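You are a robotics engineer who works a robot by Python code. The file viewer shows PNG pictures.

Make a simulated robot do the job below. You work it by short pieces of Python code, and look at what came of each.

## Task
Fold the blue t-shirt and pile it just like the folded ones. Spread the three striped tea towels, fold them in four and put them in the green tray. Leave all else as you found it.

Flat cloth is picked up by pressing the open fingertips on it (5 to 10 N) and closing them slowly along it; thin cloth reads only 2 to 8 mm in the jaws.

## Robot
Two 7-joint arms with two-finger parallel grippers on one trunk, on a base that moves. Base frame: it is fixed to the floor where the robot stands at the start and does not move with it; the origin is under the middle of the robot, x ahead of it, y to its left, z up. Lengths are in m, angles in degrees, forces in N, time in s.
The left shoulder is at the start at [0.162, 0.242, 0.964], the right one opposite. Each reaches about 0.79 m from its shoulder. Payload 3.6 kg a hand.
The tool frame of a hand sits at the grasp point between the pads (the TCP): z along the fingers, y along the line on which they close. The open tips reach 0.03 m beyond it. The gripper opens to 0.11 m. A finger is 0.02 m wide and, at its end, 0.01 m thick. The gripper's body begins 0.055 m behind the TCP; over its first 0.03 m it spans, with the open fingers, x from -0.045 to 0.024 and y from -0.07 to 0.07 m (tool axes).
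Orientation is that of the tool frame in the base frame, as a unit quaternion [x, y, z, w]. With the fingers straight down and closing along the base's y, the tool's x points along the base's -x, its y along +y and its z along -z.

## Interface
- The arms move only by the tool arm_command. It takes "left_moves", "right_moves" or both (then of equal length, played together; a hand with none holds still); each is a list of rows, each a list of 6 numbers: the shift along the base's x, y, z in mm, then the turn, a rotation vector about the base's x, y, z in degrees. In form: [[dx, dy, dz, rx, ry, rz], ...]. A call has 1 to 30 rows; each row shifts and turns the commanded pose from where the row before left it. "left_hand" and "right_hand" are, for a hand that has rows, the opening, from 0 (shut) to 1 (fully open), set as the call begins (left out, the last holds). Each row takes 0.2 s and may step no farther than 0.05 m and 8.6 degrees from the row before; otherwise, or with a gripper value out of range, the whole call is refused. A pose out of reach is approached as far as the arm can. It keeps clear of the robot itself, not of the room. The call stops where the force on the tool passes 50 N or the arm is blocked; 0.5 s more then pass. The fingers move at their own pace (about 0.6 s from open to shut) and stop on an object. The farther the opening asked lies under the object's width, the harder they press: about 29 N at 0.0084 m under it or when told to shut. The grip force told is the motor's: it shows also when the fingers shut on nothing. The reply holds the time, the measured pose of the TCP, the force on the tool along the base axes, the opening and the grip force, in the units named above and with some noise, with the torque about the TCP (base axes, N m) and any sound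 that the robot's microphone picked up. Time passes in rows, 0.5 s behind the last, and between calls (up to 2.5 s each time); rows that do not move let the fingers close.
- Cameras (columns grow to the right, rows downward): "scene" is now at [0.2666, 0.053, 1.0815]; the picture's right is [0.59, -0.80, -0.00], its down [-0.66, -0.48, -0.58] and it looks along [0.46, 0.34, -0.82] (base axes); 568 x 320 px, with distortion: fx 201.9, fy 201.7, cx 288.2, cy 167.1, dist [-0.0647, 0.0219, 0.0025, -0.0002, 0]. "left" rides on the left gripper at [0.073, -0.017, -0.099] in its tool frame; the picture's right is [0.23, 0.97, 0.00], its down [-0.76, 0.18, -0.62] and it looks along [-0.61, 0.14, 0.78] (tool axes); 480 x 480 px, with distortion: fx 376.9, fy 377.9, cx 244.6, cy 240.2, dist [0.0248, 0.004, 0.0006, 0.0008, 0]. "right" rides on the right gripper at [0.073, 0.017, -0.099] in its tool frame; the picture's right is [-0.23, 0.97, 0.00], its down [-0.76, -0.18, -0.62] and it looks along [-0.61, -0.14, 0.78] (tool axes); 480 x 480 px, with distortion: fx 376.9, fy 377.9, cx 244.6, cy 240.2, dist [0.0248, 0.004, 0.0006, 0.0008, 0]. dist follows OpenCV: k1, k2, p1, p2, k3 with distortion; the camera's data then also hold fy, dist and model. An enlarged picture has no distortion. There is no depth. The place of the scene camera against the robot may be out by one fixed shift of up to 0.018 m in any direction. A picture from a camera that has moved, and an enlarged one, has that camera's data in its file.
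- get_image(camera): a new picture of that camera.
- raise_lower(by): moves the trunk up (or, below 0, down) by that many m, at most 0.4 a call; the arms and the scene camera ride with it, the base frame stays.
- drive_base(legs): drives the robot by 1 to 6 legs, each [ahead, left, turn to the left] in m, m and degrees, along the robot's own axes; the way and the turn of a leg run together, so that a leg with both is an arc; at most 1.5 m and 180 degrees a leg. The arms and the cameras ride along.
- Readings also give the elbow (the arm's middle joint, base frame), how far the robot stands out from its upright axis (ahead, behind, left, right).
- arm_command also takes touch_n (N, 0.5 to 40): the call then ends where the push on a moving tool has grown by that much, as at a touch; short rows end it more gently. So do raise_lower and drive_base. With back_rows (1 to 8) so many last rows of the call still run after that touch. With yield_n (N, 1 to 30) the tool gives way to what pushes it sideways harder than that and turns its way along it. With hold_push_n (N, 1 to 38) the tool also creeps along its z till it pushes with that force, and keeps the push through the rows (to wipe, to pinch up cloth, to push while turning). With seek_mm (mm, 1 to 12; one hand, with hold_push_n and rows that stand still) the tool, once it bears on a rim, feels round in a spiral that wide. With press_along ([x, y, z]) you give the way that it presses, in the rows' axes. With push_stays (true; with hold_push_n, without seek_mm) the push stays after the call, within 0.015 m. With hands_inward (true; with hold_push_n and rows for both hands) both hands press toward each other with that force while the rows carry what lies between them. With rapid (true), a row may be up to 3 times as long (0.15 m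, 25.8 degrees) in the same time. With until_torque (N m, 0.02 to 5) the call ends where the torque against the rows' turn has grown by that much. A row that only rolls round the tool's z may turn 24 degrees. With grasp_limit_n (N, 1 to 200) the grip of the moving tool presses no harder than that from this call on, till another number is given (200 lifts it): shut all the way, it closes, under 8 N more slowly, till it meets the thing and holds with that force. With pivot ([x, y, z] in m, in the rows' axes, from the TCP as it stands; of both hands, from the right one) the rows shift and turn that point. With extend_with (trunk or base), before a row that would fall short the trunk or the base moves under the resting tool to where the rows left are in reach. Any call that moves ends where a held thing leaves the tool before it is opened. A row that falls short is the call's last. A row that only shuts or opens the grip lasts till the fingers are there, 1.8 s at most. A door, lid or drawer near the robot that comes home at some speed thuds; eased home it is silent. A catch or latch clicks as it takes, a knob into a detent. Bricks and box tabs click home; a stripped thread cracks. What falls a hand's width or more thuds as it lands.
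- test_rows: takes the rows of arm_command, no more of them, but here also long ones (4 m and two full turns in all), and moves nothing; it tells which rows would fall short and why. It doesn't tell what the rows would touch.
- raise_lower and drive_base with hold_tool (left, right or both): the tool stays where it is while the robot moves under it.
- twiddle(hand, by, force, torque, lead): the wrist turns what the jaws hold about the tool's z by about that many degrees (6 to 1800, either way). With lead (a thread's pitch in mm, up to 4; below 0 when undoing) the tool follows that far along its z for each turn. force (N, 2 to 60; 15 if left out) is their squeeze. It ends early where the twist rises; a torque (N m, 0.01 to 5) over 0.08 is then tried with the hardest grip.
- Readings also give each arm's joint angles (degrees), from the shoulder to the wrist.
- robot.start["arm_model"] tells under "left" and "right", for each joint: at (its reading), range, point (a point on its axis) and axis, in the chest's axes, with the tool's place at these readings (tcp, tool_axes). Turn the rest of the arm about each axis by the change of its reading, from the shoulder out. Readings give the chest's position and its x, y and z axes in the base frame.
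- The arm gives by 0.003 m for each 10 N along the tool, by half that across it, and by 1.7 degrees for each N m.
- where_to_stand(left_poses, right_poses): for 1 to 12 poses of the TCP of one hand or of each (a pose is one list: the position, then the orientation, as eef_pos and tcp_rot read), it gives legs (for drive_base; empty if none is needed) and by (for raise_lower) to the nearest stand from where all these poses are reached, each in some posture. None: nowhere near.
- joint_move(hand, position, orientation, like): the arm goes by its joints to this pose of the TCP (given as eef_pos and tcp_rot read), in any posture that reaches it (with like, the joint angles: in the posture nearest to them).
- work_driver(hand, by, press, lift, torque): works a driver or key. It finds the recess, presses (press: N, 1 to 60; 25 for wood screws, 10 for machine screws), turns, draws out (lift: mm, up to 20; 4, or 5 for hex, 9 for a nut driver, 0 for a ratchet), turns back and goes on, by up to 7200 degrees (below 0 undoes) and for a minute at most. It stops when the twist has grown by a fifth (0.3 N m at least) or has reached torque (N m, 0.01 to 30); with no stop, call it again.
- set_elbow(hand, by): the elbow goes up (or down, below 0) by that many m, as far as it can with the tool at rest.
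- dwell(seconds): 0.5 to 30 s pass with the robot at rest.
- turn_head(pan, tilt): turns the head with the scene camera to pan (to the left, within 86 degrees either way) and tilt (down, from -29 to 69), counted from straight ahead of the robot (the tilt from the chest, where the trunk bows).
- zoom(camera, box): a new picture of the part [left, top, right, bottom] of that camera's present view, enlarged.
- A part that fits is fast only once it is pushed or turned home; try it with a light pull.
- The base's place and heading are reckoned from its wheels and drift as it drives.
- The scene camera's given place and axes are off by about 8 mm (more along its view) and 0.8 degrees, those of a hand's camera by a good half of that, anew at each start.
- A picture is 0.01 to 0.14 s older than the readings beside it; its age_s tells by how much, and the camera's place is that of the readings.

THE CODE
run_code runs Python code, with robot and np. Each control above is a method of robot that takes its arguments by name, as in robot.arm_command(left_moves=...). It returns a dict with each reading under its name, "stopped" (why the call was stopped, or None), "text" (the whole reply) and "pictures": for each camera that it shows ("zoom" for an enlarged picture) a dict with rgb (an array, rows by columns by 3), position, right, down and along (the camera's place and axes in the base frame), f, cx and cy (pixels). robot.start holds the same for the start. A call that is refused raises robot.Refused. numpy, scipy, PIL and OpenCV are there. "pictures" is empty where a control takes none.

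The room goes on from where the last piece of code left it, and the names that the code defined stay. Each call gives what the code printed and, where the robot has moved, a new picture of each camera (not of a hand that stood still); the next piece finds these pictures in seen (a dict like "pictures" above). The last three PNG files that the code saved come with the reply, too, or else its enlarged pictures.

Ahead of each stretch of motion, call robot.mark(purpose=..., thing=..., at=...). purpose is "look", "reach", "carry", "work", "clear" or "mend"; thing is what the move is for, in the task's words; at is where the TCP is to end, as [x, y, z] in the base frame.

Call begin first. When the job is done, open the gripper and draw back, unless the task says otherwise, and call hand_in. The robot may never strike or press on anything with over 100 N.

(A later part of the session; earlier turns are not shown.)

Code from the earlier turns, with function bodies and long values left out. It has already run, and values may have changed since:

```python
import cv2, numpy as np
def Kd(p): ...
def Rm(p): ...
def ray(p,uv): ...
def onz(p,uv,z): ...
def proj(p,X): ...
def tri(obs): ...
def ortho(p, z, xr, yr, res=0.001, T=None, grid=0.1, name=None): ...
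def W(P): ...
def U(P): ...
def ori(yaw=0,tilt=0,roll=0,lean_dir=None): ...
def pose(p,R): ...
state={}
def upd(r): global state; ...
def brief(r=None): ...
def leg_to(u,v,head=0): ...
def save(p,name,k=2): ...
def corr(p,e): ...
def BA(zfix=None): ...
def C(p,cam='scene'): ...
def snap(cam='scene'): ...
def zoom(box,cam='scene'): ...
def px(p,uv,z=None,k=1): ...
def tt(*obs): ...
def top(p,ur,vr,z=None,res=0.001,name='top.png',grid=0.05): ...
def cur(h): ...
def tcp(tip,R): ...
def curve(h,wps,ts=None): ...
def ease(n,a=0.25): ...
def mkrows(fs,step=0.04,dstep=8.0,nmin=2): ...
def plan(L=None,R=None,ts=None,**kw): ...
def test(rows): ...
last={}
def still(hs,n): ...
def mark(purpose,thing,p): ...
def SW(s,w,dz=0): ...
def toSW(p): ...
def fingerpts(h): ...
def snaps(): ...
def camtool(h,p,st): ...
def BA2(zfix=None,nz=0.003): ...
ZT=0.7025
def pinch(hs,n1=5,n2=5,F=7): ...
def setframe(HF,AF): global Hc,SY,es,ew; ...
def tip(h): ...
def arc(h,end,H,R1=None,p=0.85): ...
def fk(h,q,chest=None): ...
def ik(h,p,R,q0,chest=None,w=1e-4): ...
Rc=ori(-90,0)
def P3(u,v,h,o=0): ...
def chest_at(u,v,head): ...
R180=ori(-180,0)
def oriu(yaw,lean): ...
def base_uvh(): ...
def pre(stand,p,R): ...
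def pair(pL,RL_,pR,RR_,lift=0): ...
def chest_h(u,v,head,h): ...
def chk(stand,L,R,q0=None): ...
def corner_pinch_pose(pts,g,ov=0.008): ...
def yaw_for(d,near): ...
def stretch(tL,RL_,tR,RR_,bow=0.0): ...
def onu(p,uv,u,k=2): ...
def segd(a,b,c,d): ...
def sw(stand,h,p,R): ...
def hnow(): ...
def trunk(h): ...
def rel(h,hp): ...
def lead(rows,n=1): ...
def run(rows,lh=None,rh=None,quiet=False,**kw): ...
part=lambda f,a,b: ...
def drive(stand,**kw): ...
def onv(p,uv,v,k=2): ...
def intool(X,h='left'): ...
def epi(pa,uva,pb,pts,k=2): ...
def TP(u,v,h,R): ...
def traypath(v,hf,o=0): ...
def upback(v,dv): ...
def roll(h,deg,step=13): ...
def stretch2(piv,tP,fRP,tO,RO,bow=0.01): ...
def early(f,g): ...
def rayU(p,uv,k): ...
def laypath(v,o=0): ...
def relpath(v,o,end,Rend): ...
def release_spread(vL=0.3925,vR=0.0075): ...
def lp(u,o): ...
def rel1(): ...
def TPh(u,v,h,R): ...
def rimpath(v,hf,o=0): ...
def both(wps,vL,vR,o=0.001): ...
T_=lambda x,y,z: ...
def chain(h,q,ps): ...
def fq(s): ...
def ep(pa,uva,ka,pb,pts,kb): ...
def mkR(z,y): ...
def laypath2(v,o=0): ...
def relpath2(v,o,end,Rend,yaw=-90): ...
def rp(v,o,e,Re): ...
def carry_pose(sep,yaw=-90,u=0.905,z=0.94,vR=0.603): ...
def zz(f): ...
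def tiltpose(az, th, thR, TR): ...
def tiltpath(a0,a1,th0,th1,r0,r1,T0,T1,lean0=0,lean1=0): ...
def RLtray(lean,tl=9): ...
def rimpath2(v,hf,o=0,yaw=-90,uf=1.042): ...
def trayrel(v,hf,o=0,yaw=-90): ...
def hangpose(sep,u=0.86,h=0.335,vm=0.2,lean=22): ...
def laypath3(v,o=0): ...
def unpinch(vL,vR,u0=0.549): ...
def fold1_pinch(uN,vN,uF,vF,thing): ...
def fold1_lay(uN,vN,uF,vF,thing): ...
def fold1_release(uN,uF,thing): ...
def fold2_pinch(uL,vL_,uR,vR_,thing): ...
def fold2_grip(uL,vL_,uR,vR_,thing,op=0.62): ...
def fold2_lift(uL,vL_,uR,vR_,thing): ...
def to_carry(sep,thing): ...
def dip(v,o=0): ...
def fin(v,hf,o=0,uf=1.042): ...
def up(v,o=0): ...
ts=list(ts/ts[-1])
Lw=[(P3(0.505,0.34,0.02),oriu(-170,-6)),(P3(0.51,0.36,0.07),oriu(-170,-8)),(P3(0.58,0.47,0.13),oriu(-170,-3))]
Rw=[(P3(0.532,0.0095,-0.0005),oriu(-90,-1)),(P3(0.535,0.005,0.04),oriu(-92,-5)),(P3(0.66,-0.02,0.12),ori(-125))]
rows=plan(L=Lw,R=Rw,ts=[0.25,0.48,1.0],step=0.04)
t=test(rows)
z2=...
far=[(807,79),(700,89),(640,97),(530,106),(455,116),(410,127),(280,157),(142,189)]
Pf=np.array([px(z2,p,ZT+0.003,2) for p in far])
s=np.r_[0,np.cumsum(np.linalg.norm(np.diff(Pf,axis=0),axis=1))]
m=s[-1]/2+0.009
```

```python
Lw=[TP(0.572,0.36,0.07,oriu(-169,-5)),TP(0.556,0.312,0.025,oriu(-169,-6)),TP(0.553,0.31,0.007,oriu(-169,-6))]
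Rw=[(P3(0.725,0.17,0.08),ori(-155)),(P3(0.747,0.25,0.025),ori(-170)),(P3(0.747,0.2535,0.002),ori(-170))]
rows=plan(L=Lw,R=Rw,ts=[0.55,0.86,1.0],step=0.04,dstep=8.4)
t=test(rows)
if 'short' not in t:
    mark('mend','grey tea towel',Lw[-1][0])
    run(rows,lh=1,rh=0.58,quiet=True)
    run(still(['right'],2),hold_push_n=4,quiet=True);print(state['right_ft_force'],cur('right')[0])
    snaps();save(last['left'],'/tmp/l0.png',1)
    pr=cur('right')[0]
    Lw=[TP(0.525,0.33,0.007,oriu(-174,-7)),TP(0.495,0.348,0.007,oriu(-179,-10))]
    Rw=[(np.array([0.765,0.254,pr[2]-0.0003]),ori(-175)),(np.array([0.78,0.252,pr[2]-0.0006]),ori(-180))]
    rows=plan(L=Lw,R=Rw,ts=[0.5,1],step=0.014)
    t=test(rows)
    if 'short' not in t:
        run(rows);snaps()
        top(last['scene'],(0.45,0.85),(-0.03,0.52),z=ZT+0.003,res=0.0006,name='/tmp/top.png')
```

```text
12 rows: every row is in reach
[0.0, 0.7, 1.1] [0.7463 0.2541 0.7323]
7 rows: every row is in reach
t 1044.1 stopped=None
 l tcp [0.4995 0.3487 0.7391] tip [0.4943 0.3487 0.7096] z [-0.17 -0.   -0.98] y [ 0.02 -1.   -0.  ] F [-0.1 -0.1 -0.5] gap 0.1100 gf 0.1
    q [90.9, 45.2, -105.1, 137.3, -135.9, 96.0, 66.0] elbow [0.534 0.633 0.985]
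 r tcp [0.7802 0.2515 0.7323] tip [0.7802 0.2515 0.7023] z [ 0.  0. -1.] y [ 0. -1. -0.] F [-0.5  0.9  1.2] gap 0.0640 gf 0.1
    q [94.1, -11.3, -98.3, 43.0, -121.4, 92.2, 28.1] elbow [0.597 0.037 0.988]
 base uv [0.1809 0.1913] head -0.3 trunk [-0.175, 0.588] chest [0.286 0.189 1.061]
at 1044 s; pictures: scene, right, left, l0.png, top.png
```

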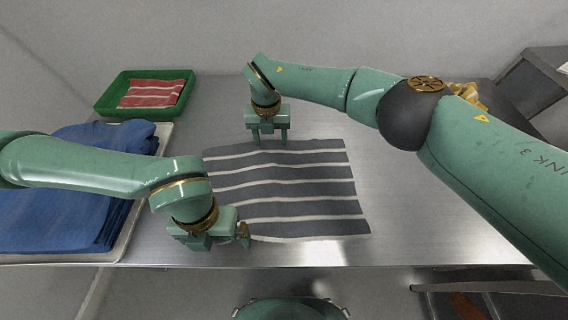

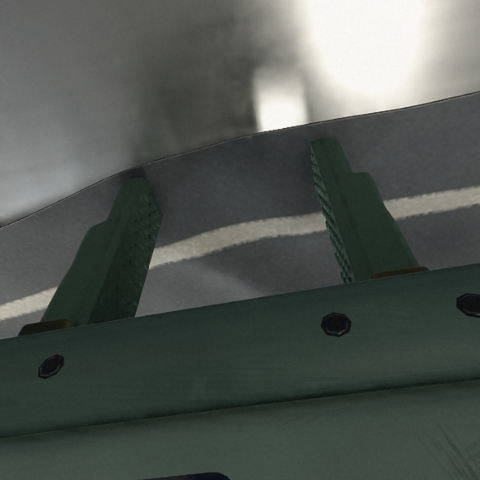

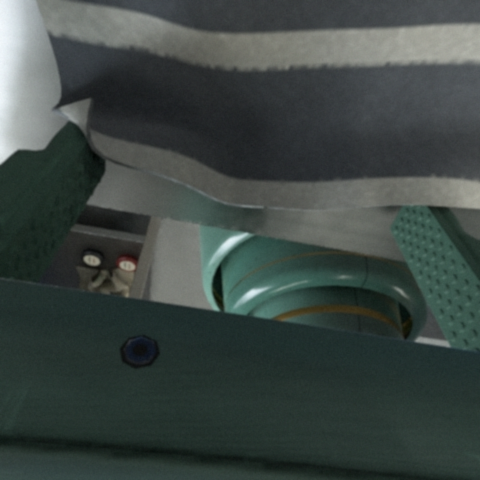

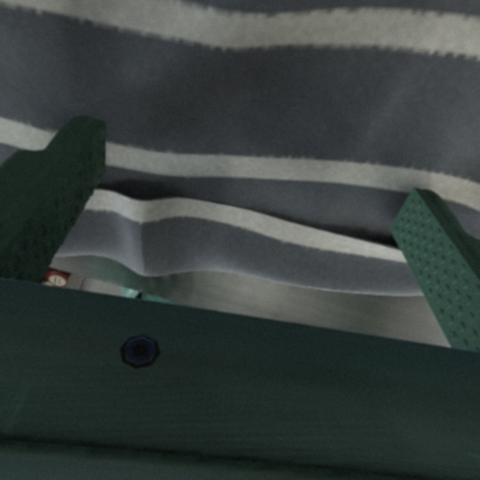

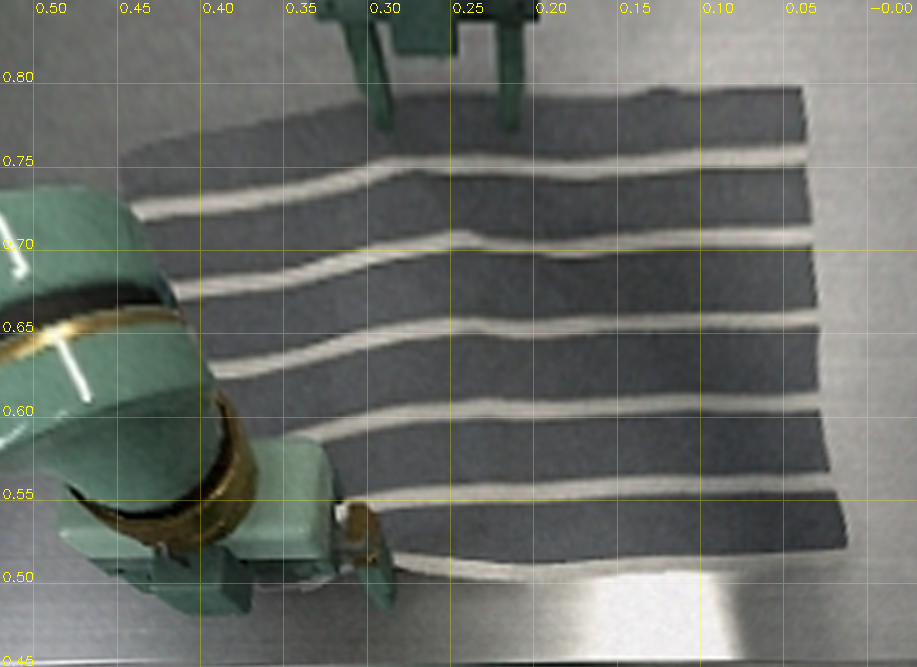

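```python
top(last['left'],(0.46,0.58),(0.26,0.45),z=ZT+0.003,res=0.00025,name='/tmp/tl.png',grid=0.02)
z2=zoom([235,125,395,260],'scene')
top(z2,(0.47,0.82),(-0.03,0.33),z=ZT+0.003,res=0.0005,name='/tmp/top.png')
```

```text
at 1044 s; pictures: tl.png, top.png
```

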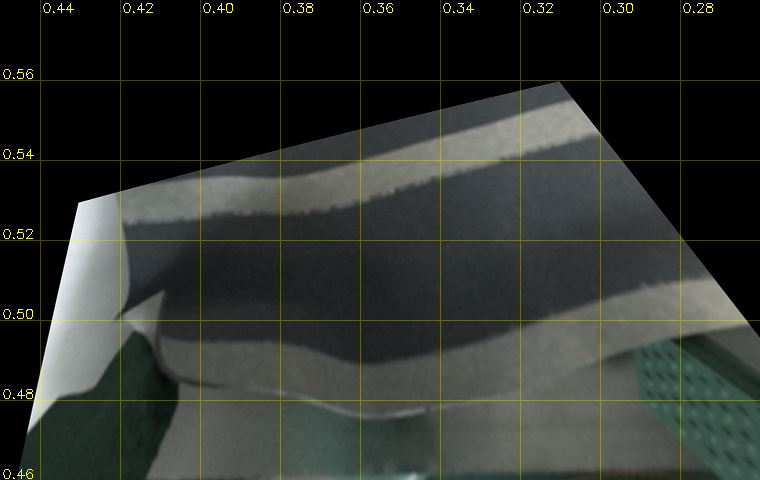

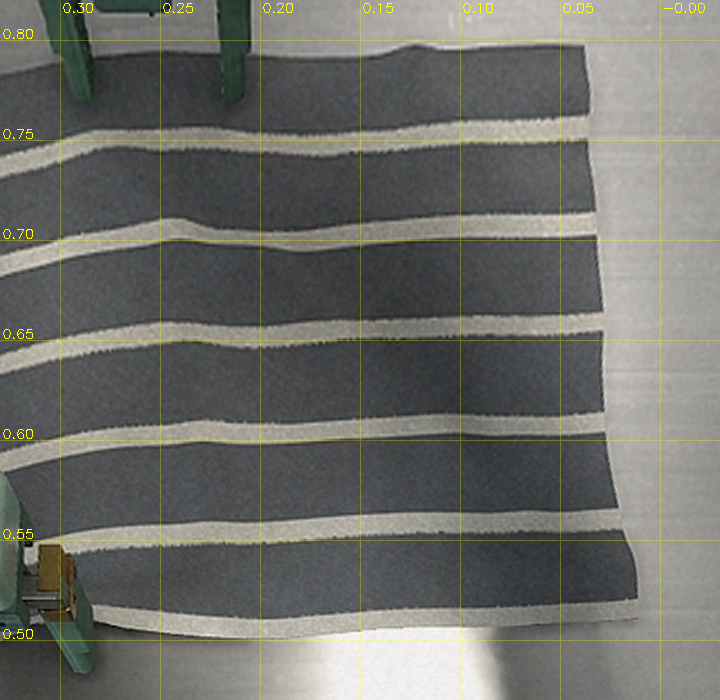

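```python
uN,vN,uF,vF=0.514,0.229,0.780,0.2515
Lw=[TP(0.492,0.335,0.035,oriu(-179,-9)),(P3(0.51,0.25,0.04),ori(-178)),(P3(uN,vN,0.002,0.001),ori(-178))]
rows=plan(L=Lw,ts=[0.25,0.7,1],step=0.03)
t=test(rows)
if 'short' not in t:
    mark('reach','grey tea towel',Lw[-1][0])
    run(rows,lh=0.58,quiet=True)
    pinch(['left','right'],3,5,5);snaps()
    z2=zoom([185,125,395,260],'scene')
    top(z2,(0.46,0.82),(-0.03,0.47),res=0.0005,name='/tmp/top.png')
```

```text
10 rows: every row is in reach
push [([0.3, 0.2, 4.2], 0.7319), ([0.4, 0.7, 5.1], 0.7321)]
t 1050.4 stopped=None
 l tcp [0.5141 0.2285 0.7318] tip [0.5142 0.2284 0.7018] z [ 0. -0. -1.] y [ 0.03 -1.    0.  ] F [ 1.2 -1.   6.6] gap 0.0026 gf 29.0
    q [89.5, 18.8, -104.1, 127.2, -146.6, 102.1, 81.9] elbow [0.594 0.504 0.961]
 r tcp [0.7801 0.2523 0.732 ] tip [0.7802 0.2524 0.702 ] z [ 0.  0. -1.] y [ 0. -1. -0.] F [-0.9  0.2  3.1] gap 0.0107 gf 20.6
    q [94.1, -11.5, -98.4, 42.8, -121.4, 92.0, 28.0] elbow [0.597 0.037 0.988]
 base uv [0.1809 0.1913] head -0.3 trunk [-0.175, 0.588] chest [0.286 0.189 1.061]
at 1050 s; pictures: scene, right, left, top.png
```

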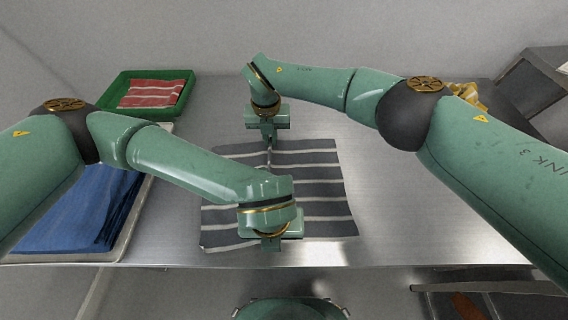

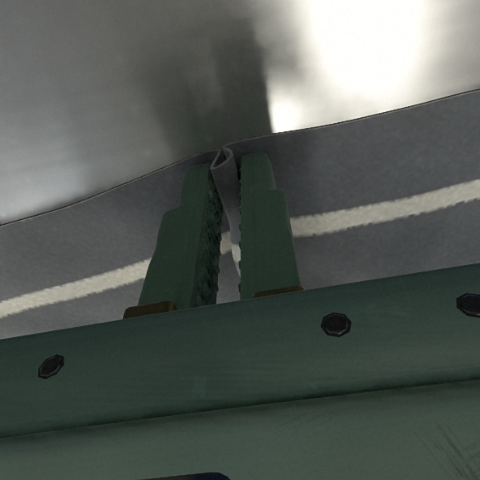

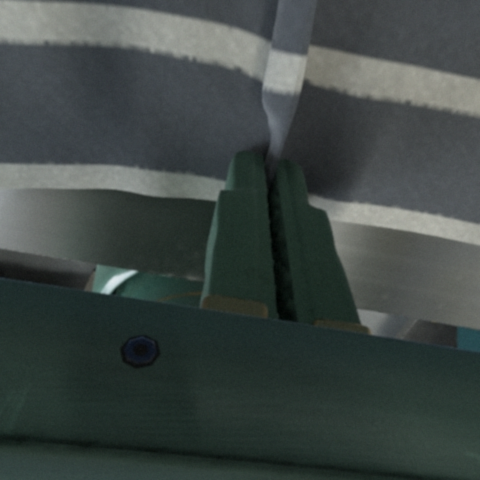

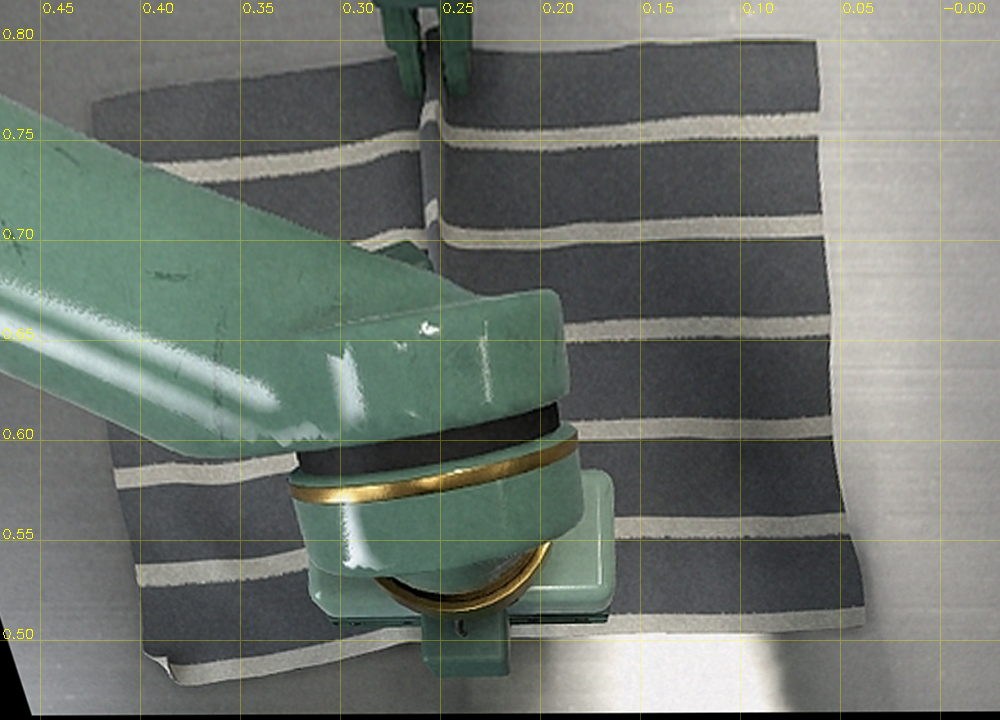

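```python
def lp2(u,o,dv): return [(p+np.array([0,dv,0]),R_) for p,R_ in lp(u,o)]
def fold1_lay2(uN,vN,uF,vF,thing,dv=0.02):
    L_=np.hypot(uF-uN,vF-vN)+0.002;um=(uN+uF)/2;a,b=um-L_/2,um+L_/2
    Lw=[(P3(uN,vN,0.10,0.001),R180),(P3(a,0.207+dv,0.207,0.001),R180)]
    Rw=[(P3(uF+0.001,vF,0.10),R180),(P3(b,0.207+dv,0.207),R180)]
    rows=plan(L=Lw,R=Rw,step=0.035)
    t=test(rows)
    if 'short' in t: return
    mark('work',thing,lp2(a,0.001,dv)[-1][0])
    r=run(rows,quiet=True);snaps();save(last['right'],'/tmp/r_hang.png',1)
    print(state['left_finger_gap'],state['right_finger_gap'],state['left_ft_force'])
    if r['stopped'] or min(state['left_finger_gap'],state['right_finger_gap'])<0.0015: return
    rows=plan(L=lp2(a,0.001,dv),R=lp2(b,0,dv),step=0.028)
    t=test(rows)
    if 'short' in t: return
    run(rows);snaps();top(last['scene'],(0.46,0.85),(-0.1,0.3),res=0.0005,name='/tmp/top.png')
    return a,b
ab=fold1_lay2(uN,vN,uF,vF,'grey tea towel');print(ab)
```

```text
8 rows: every row is in reach
0.0026 0.0107 [0.5, 0.3, -0.6]
13 rows: every row is in reach
t 1056.5 stopped=None
 l tcp [0.5126 0.0203 0.7439] tip [0.5128 0.0204 0.7139] z [ 0.  0. -1.] y [ 0. -1. -0.] F [ 0.4 -0.1  0.1] gap 0.0026 gf 28.6
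    q [91.4, -19.7, -101.8, 86.9, -134.6, 99.9, 78.4] elbow [0.578 0.299 0.978]
 r tcp [0.7817 0.0199 0.7426] tip [0.7818 0.02   0.7126] z [ 0.  0. -1.] y [ 0. -1. -0.] F [-0.3  0.8 -0.2] gap 0.0107 gf 20.1
    q [97.2, 29.5, -98.6, 80.2, -122.6, 90.0, 25.2] elbow [ 0.586 -0.181  1.007]
 base uv [0.1809 0.1913] head -0.3 trunk [-0.175, 0.588] chest [0.286 0.189 1.062]
(np.float64(0.5125250491665196), np.float64(0.7814749508334804))
at 1056 s; pictures: scene, right, left, r_hang.png, top.png
```

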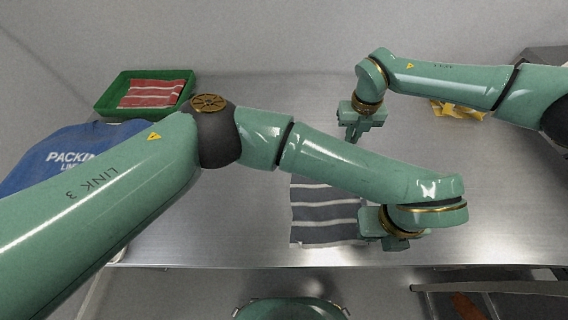

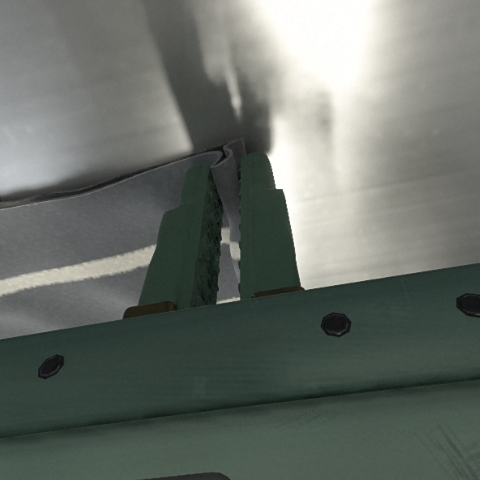

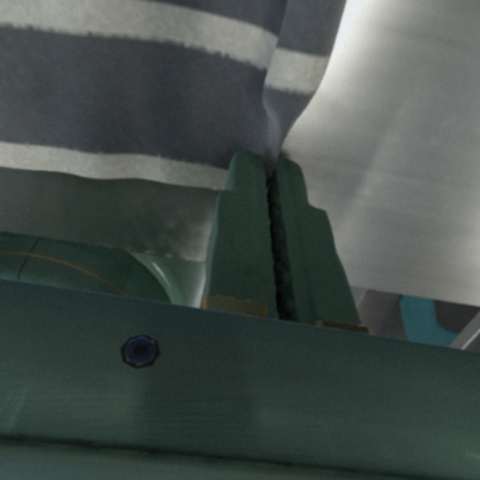

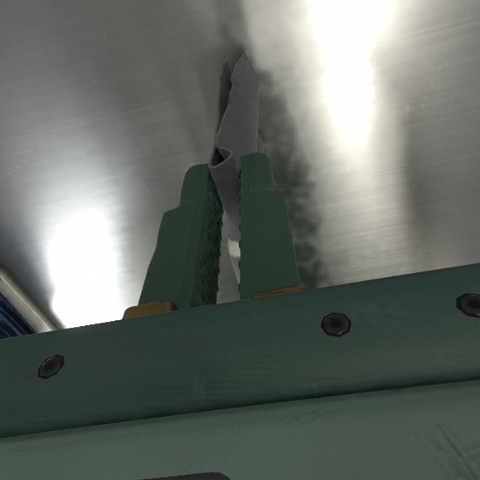

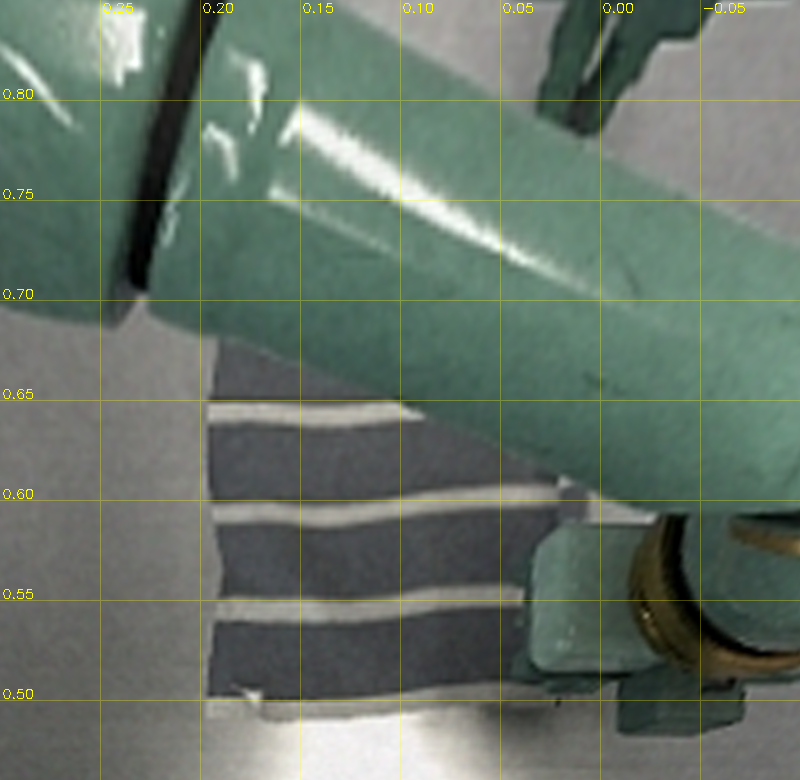

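```python
def fold1_release2(uN,uF,thing,dv=0.02):
    Lw=[(P3(uN,dv-0.02,0.010,0.001),ori(-180,0,4)),(P3(uN,dv-0.035,0.014,0.001),ori(-180,0,8)),(P3(uN+0.005,dv-0.03,0.06),ori(-175,0,8)),(P3(0.56,0.15,0.10),ori(-135)),(P3(0.635,0.28,0.09),ori(-90))]
    Rw=[(P3(uF,dv-0.02,0.008),R180),(P3(uF,dv-0.038,0.011),R180),(P3(uF,dv-0.043,0.06),ori(-175)),(P3(0.72,dv-0.055,0.095),ori(-135)),(P3(0.65,dv-0.05,0.09),ori(-90))]
    rows=lead(plan(L=Lw,R=Rw,ts=[0.11,0.2,0.33,0.68,1.0],step=0.045,dstep=8.4),2)
    t=test(rows)
    if 'short' not in t:
        mark('clear',thing,Lw[-1][0])
        run(rows,lh=0.3,rh=0.3);snaps()
        z2=zoom([255,125,415,260],'scene')
        top(z2,(0.46,0.82),(-0.08,0.25),res=0.0004,name='/tmp/top.png')
fold1_release2(*ab,'grey tea towel')
```

```text
23 rows: every row is in reach
t 1061.7 stopped=None
 l tcp [0.6348 0.2804 0.8223] tip [0.6348 0.2806 0.7923] z [ 0.    0.01 -1.  ] y [ 1. -0.  0.] F [-0.  -0.1 -0.5] gap 0.0325 gf 0.0
    q [91.1, 30.2, -81.4, 116.8, -142.1, 119.4, 134.1] elbow [0.581 0.563 0.986]
 r tcp [ 0.6501 -0.0289  0.8226] tip [ 0.6502 -0.029   0.7926] z [ 0. -0. -1.] y [1. 0. 0.] F [ 0.   0.8 -0.3] gap 0.0325 gf 0.0
    q [114.8, 51.2, -108.5, 120.7, -119.4, 92.2, -48.7] elbow [ 0.52  -0.279  1.079]
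 base uv [0.1809 0.1913] head -0.3 trunk [-0.175, 0.588] chest [0.286 0.189 1.061]
at 1062 s; pictures: scene, right, left, top.png
```

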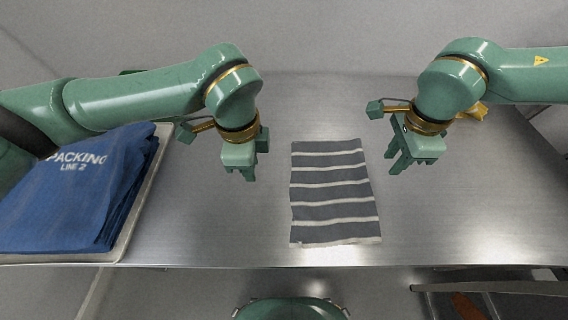

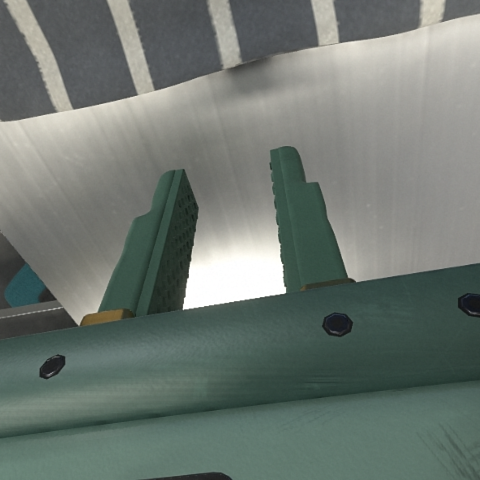

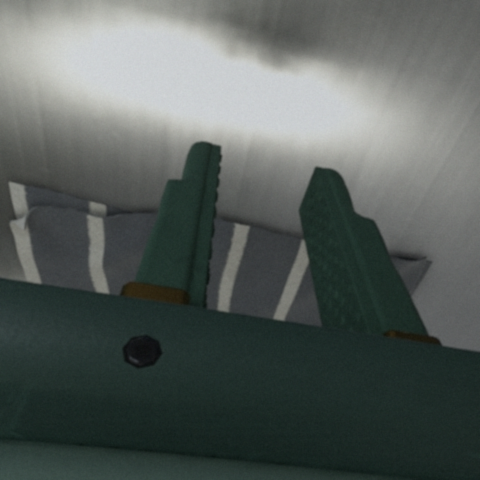

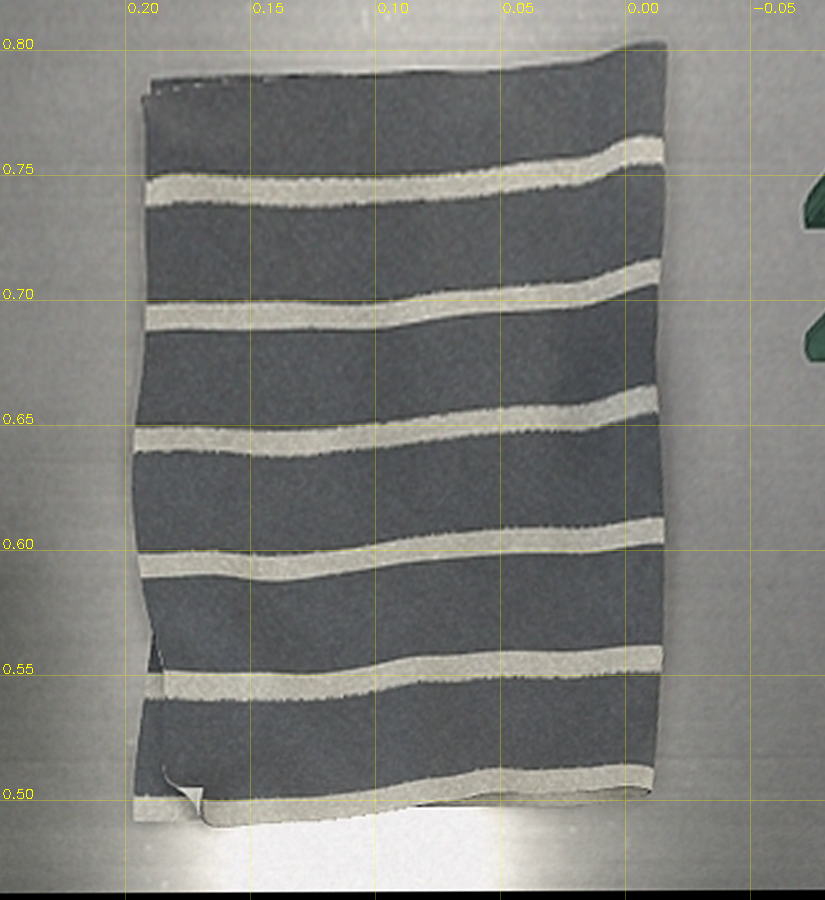

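```python
uL,vL_,uR,vR_=0.6355,0.174,0.646,-0.003
if fold2_grip(uL,vL_,uR,vR_,'grey tea towel',op=0.6): fold2_lift(uL+0.003,vL_,uR-0.005,vR_,'grey tea towel')
```

```text
7 rows: every row is in reach
push [([0.4, 0.9, 6.4], 0.7328), ([-0.9, -0.2, 5.6], 0.7318)]
t 1067.9 stopped=None
 l tcp [0.6346 0.1736 0.7335] tip [0.6346 0.1735 0.7035] z [ 0.   -0.01 -1.  ] y [ 1.   -0.01  0.  ] F [-0.1 -0.7  3. ] gap 0.0109 gf 23.9
    q [82.8, 11.0, -88.2, 98.1, -148.6, 109.6, 141.1] elbow [0.591 0.461 0.933]
 r tcp [ 0.6457 -0.0027  0.732 ] tip [ 0.6457 -0.0027  0.702 ] z [ 0.  0. -1.] y [ 1. -0.  0.] F [0.4 0.3 6.1] gap 0.0031 gf 28.9
    q [101.9, 44.6, -110.8, 115.5, -127.6, 82.7, -39.8] elbow [ 0.544 -0.252  1.027]
 base uv [0.1809 0.1913] head -0.3 trunk [-0.175, 0.588] chest [0.285 0.189 1.062]
at 1068 s; pictures: scene, right, left
```

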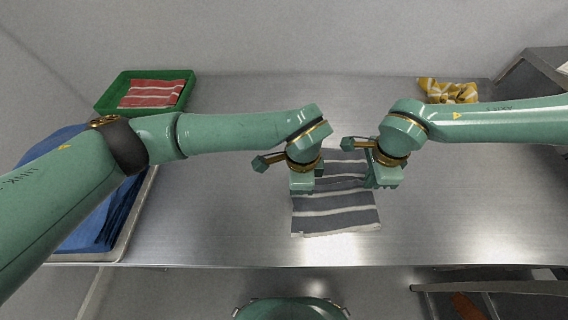

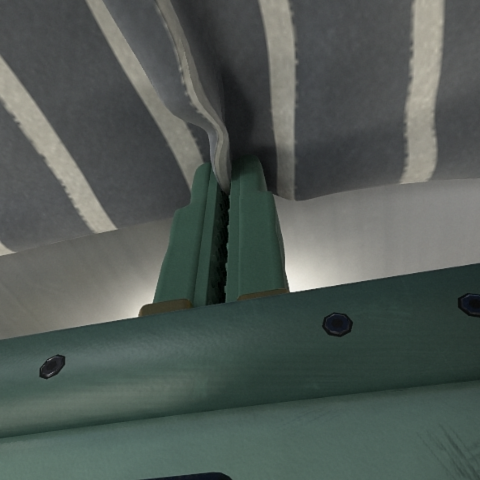

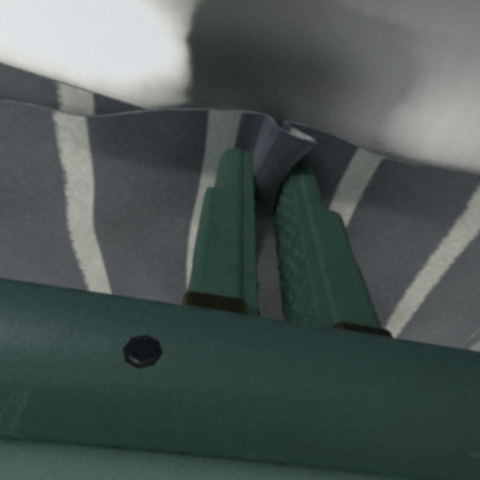

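```python
za=zoom([200,80,360,260],'left');save(za,'/tmp/za.png',2)
z2=zoom([275,135,395,250],'scene')
top(z2,(0.48,0.80),(-0.04,0.23),z=ZT+0.004,res=0.0004,name='/tmp/top.png')
```

```text
at 1068 s; pictures: za.png, top.png
```

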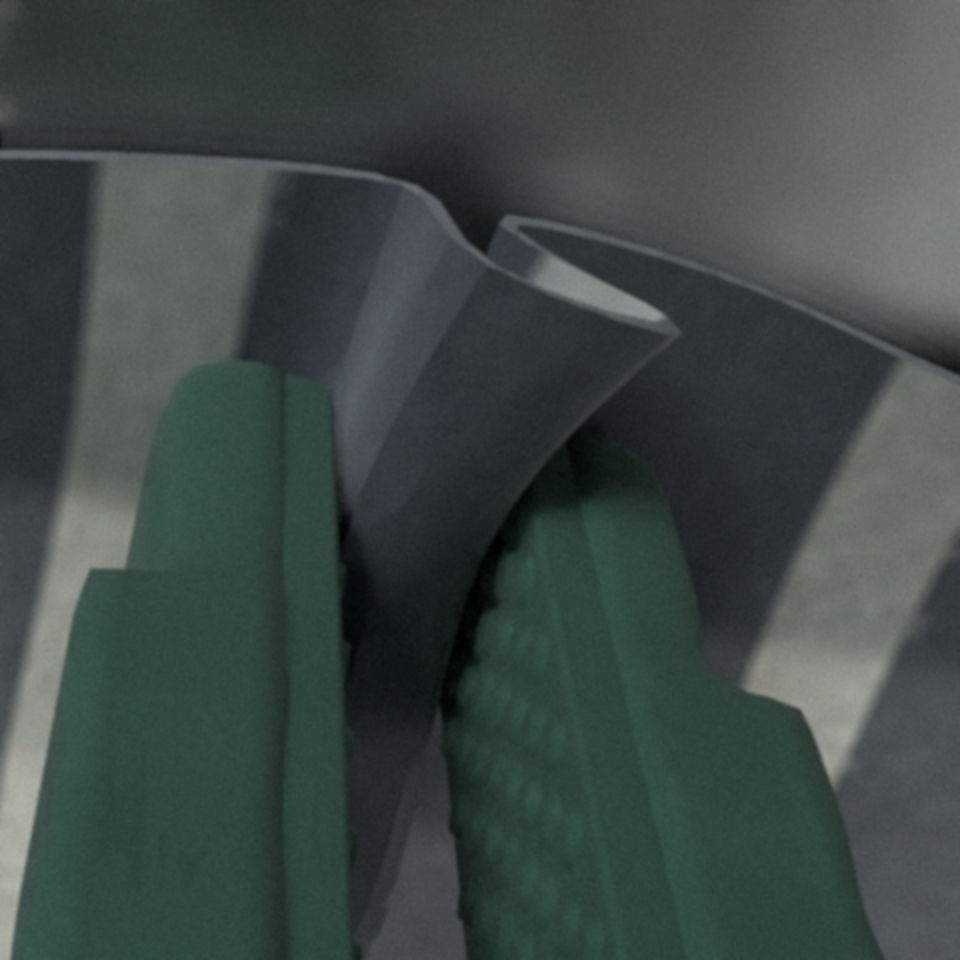

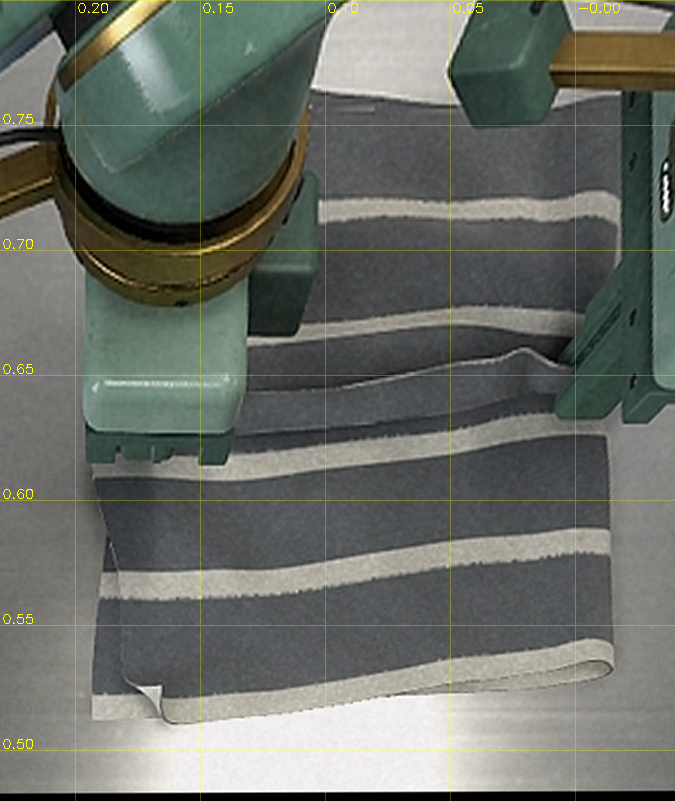

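```python
mark('mend','grey tea towel',P3(0.639,0.174,0))
run(still(['left'],3),lh=0.56,hold_push_n=5,quiet=True);snaps();save(last['left'],'/tmp/l0.png',1)
print(state['left_finger_gap'],state['left_ft_force'],cur('left')[0])
rows=plan(L=[(P3(0.637,0.174,0.006),Rc),(P3(0.6395,0.174,0.002),Rc)],ts=[0.5,1],nmin=3)
run(rows,lh=0.61,quiet=True)
run(still(['left'],2),hold_push_n=5);snaps()
top(last['left'],(0.56,0.72),(0.12,0.23),z=ZT+0.004,res=0.0002,name='/tmp/tl.png',grid=0.02)
```

```text
0.0616 [0.1, -1.1, 5.7] [0.6351 0.173  0.733 ]
t 1070.4 stopped=None
 l tcp [0.6395 0.1752 0.7331] tip [0.6395 0.1751 0.7031] z [ 0. -0. -1.] y [1. 0. 0.] F [-1.   0.5  6.3] gap 0.0676 gf 0.1
    q [83.0, 10.9, -88.2, 97.0, -148.5, 109.6, 140.7] elbow [0.592 0.461 0.934]
 r tcp [ 0.6457 -0.0027  0.732 ] tip [ 0.6457 -0.0027  0.702 ] z [ 0.  0. -1.] y [ 1. -0.  0.] F [0.5 0.8 5.1] gap 0.0031 gf 29.3
    q [101.9, 44.6, -110.8, 115.5, -127.6, 82.7, -39.7] elbow [ 0.543 -0.252  1.027]
 base uv [0.1809 0.1913] head -0.3 trunk [-0.175, 0.588] chest [0.285 0.189 1.062]
at 1070 s; pictures: scene, left, l0.png, tl.png
```

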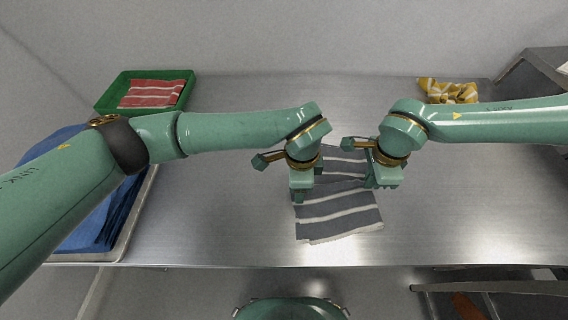

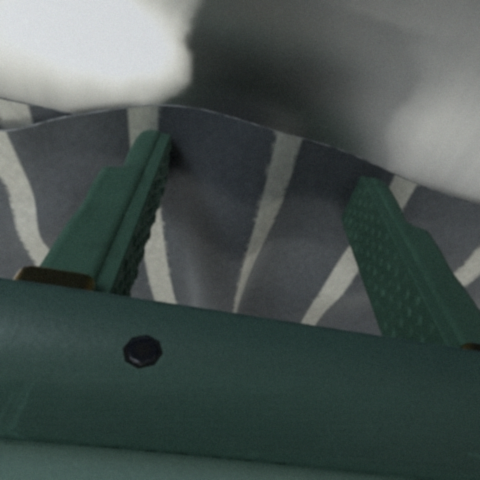

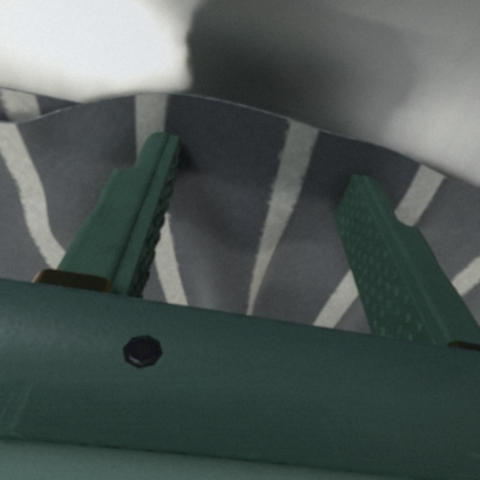

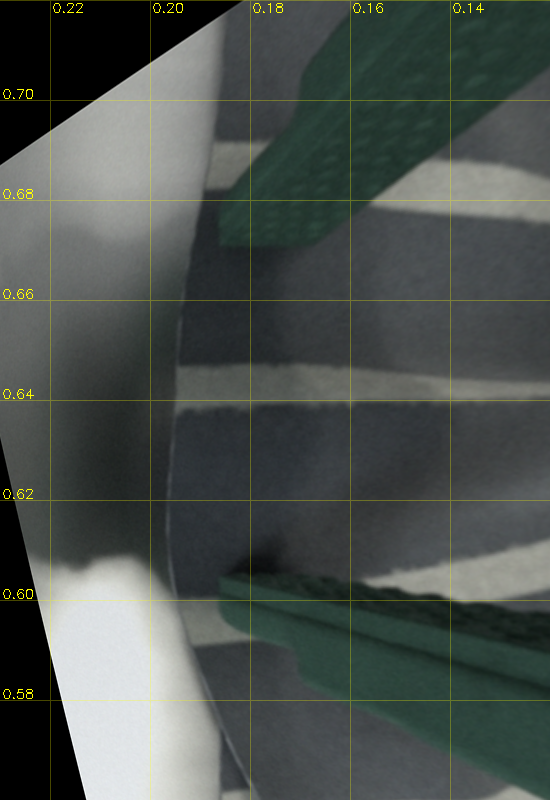

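```python
run(still(['left'],5),lh=0,hold_push_n=5,grasp_limit_n=200);snaps()
if 0.003<state['left_finger_gap']<0.0048: fold2_lift(0.641,0.175,0.642,vR_,'grey tea towel')
else:
    za=zoom([200,80,360,260],'left');save(za,'/tmp/za.png',2)
```

```text
t 1073.4 stopped=None
 l tcp [0.6397 0.1748 0.7331] tip [0.6397 0.1748 0.7031] z [ 0. -0. -1.] y [1.   0.01 0.  ] F [-0.3  0.7  5.3] gap 0.0039 gf 29.1
    q [83.0, 10.8, -88.1, 97.0, -148.5, 109.5, 140.8] elbow [0.592 0.461 0.934]
 r tcp [ 0.6456 -0.0026  0.732 ] tip [ 0.6456 -0.0026  0.702 ] z [ 0.  0. -1.] y [ 1. -0.  0.] F [0.4 0.6 5.8] gap 0.0031 gf 28.4
    q [101.9, 44.6, -110.8, 115.5, -127.7, 82.7, -39.7] elbow [ 0.544 -0.253  1.027]
 base uv [0.1809 0.1913] head -0.3 trunk [-0.175, 0.588] chest [0.285 0.189 1.062]
t 1074.7 stopped=None
 l tcp [0.6426 0.1743 0.8066] tip [0.6428 0.1744 0.7766] z [ 0.  0. -1.] y [ 1. -0.  0.] F [ 0.1 -0.1 -0.9] gap 0.0039 gf 29.2
    q [91.4, 10.8, -84.7, 100.8, -143.4, 117.0, 139.3] elbow [0.607 0.461 0.979]
 r tcp [ 0.644  -0.0034  0.805 ] tip [ 0.644  -0.0034  0.775 ] z [-0.  0. -1.] y [ 1. -0. -0.] F [ 0.2  1.  -0.2] gap 0.0031 gf 28.9
    q [110.9, 47.2, -107.5, 120.6, -121.5, 90.9, -43.3] elbow [ 0.536 -0.263  1.066]
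 base uv [0.1809 0.1913] head -0.3 trunk [-0.175, 0.588] chest [0.286 0.189 1.062]
at 1075 s; pictures: scene, right, left, za.png, zc.png
```

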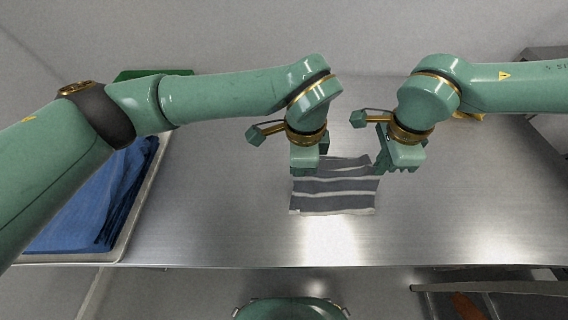

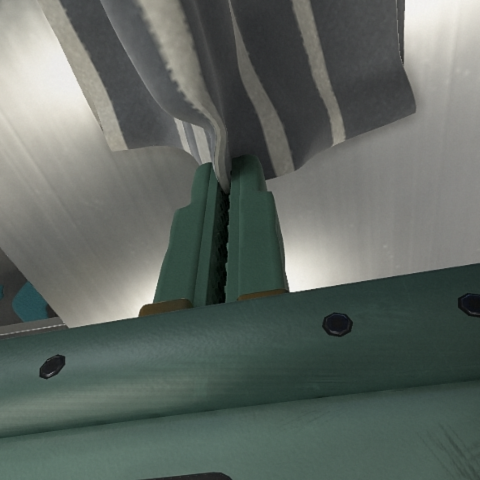

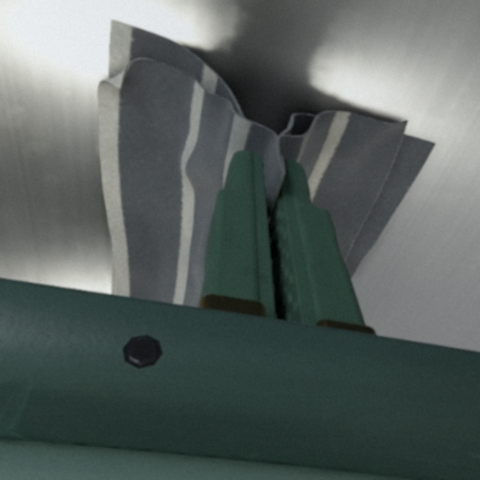

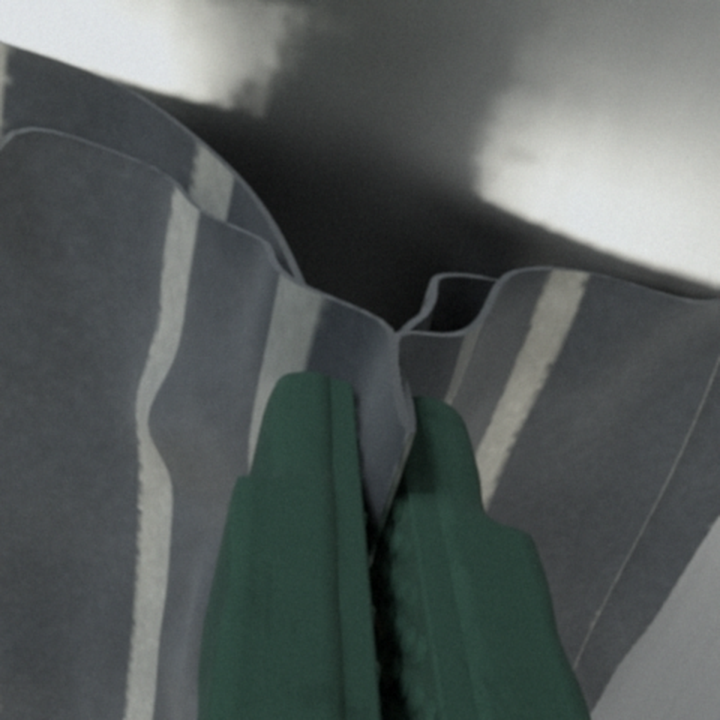

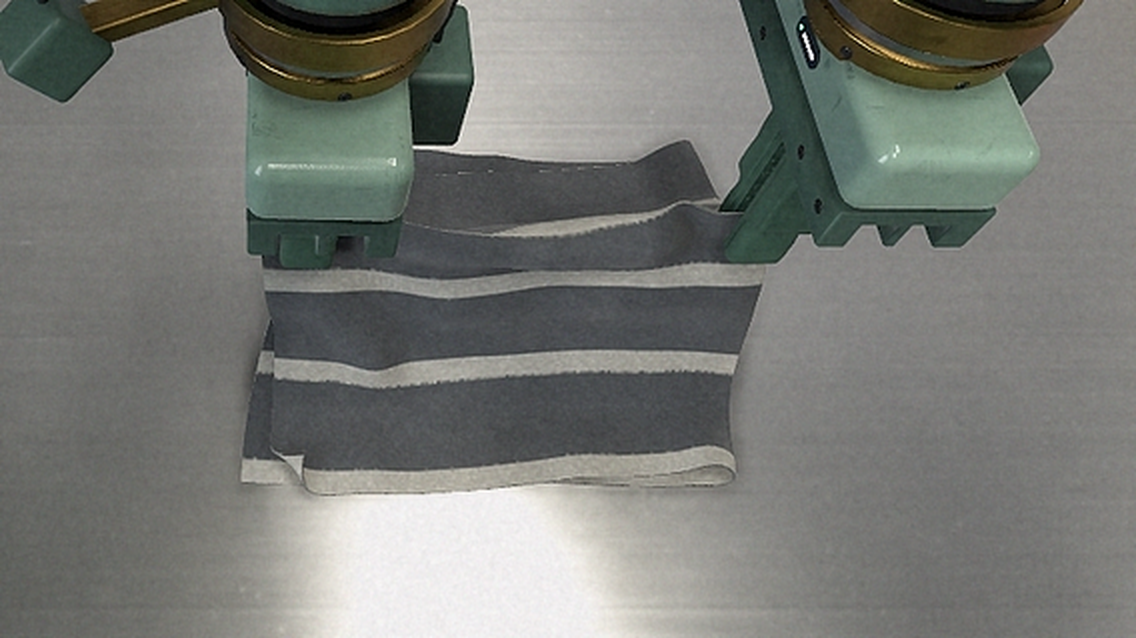

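```python
sep=0.177
to_carry(sep,'grey tea towel')
za=zoom([130,0,400,270],'left');zc=zoom([205,35,350,135],'scene')
```

```text
13 rows: every row is in reach
t 1078.4 stopped=None
 l tcp [0.8058 0.3208 0.9684] tip [0.8117 0.3197 0.939 ] z [ 0.2  -0.04 -0.98] y [ 0.96 -0.18  0.2 ] F [ 0.3  0.1 -0.7] gap 0.0039 gf 28.4
    q [112.8, 27.8, -81.5, 84.3, -131.8, 114.9, 97.5] elbow [0.592 0.55  1.093]
 r tcp [0.7724 0.1478 0.9696] tip [0.7786 0.1466 0.9403] z [ 0.21 -0.04 -0.98] y [ 0.96 -0.18  0.21] F [-0.1  0.9 -0.3] gap 0.0031 gf 29.2
    q [125.6, 14.0, -98.8, 83.5, -115.5, 104.1, -43.7] elbow [ 0.598 -0.101  1.155]
 base uv [0.1809 0.1913] head -0.3 trunk [-0.175, 0.588] chest [0.286 0.189 1.062]
at 1079 s; pictures: scene, right, left, za.png, zc.png
```

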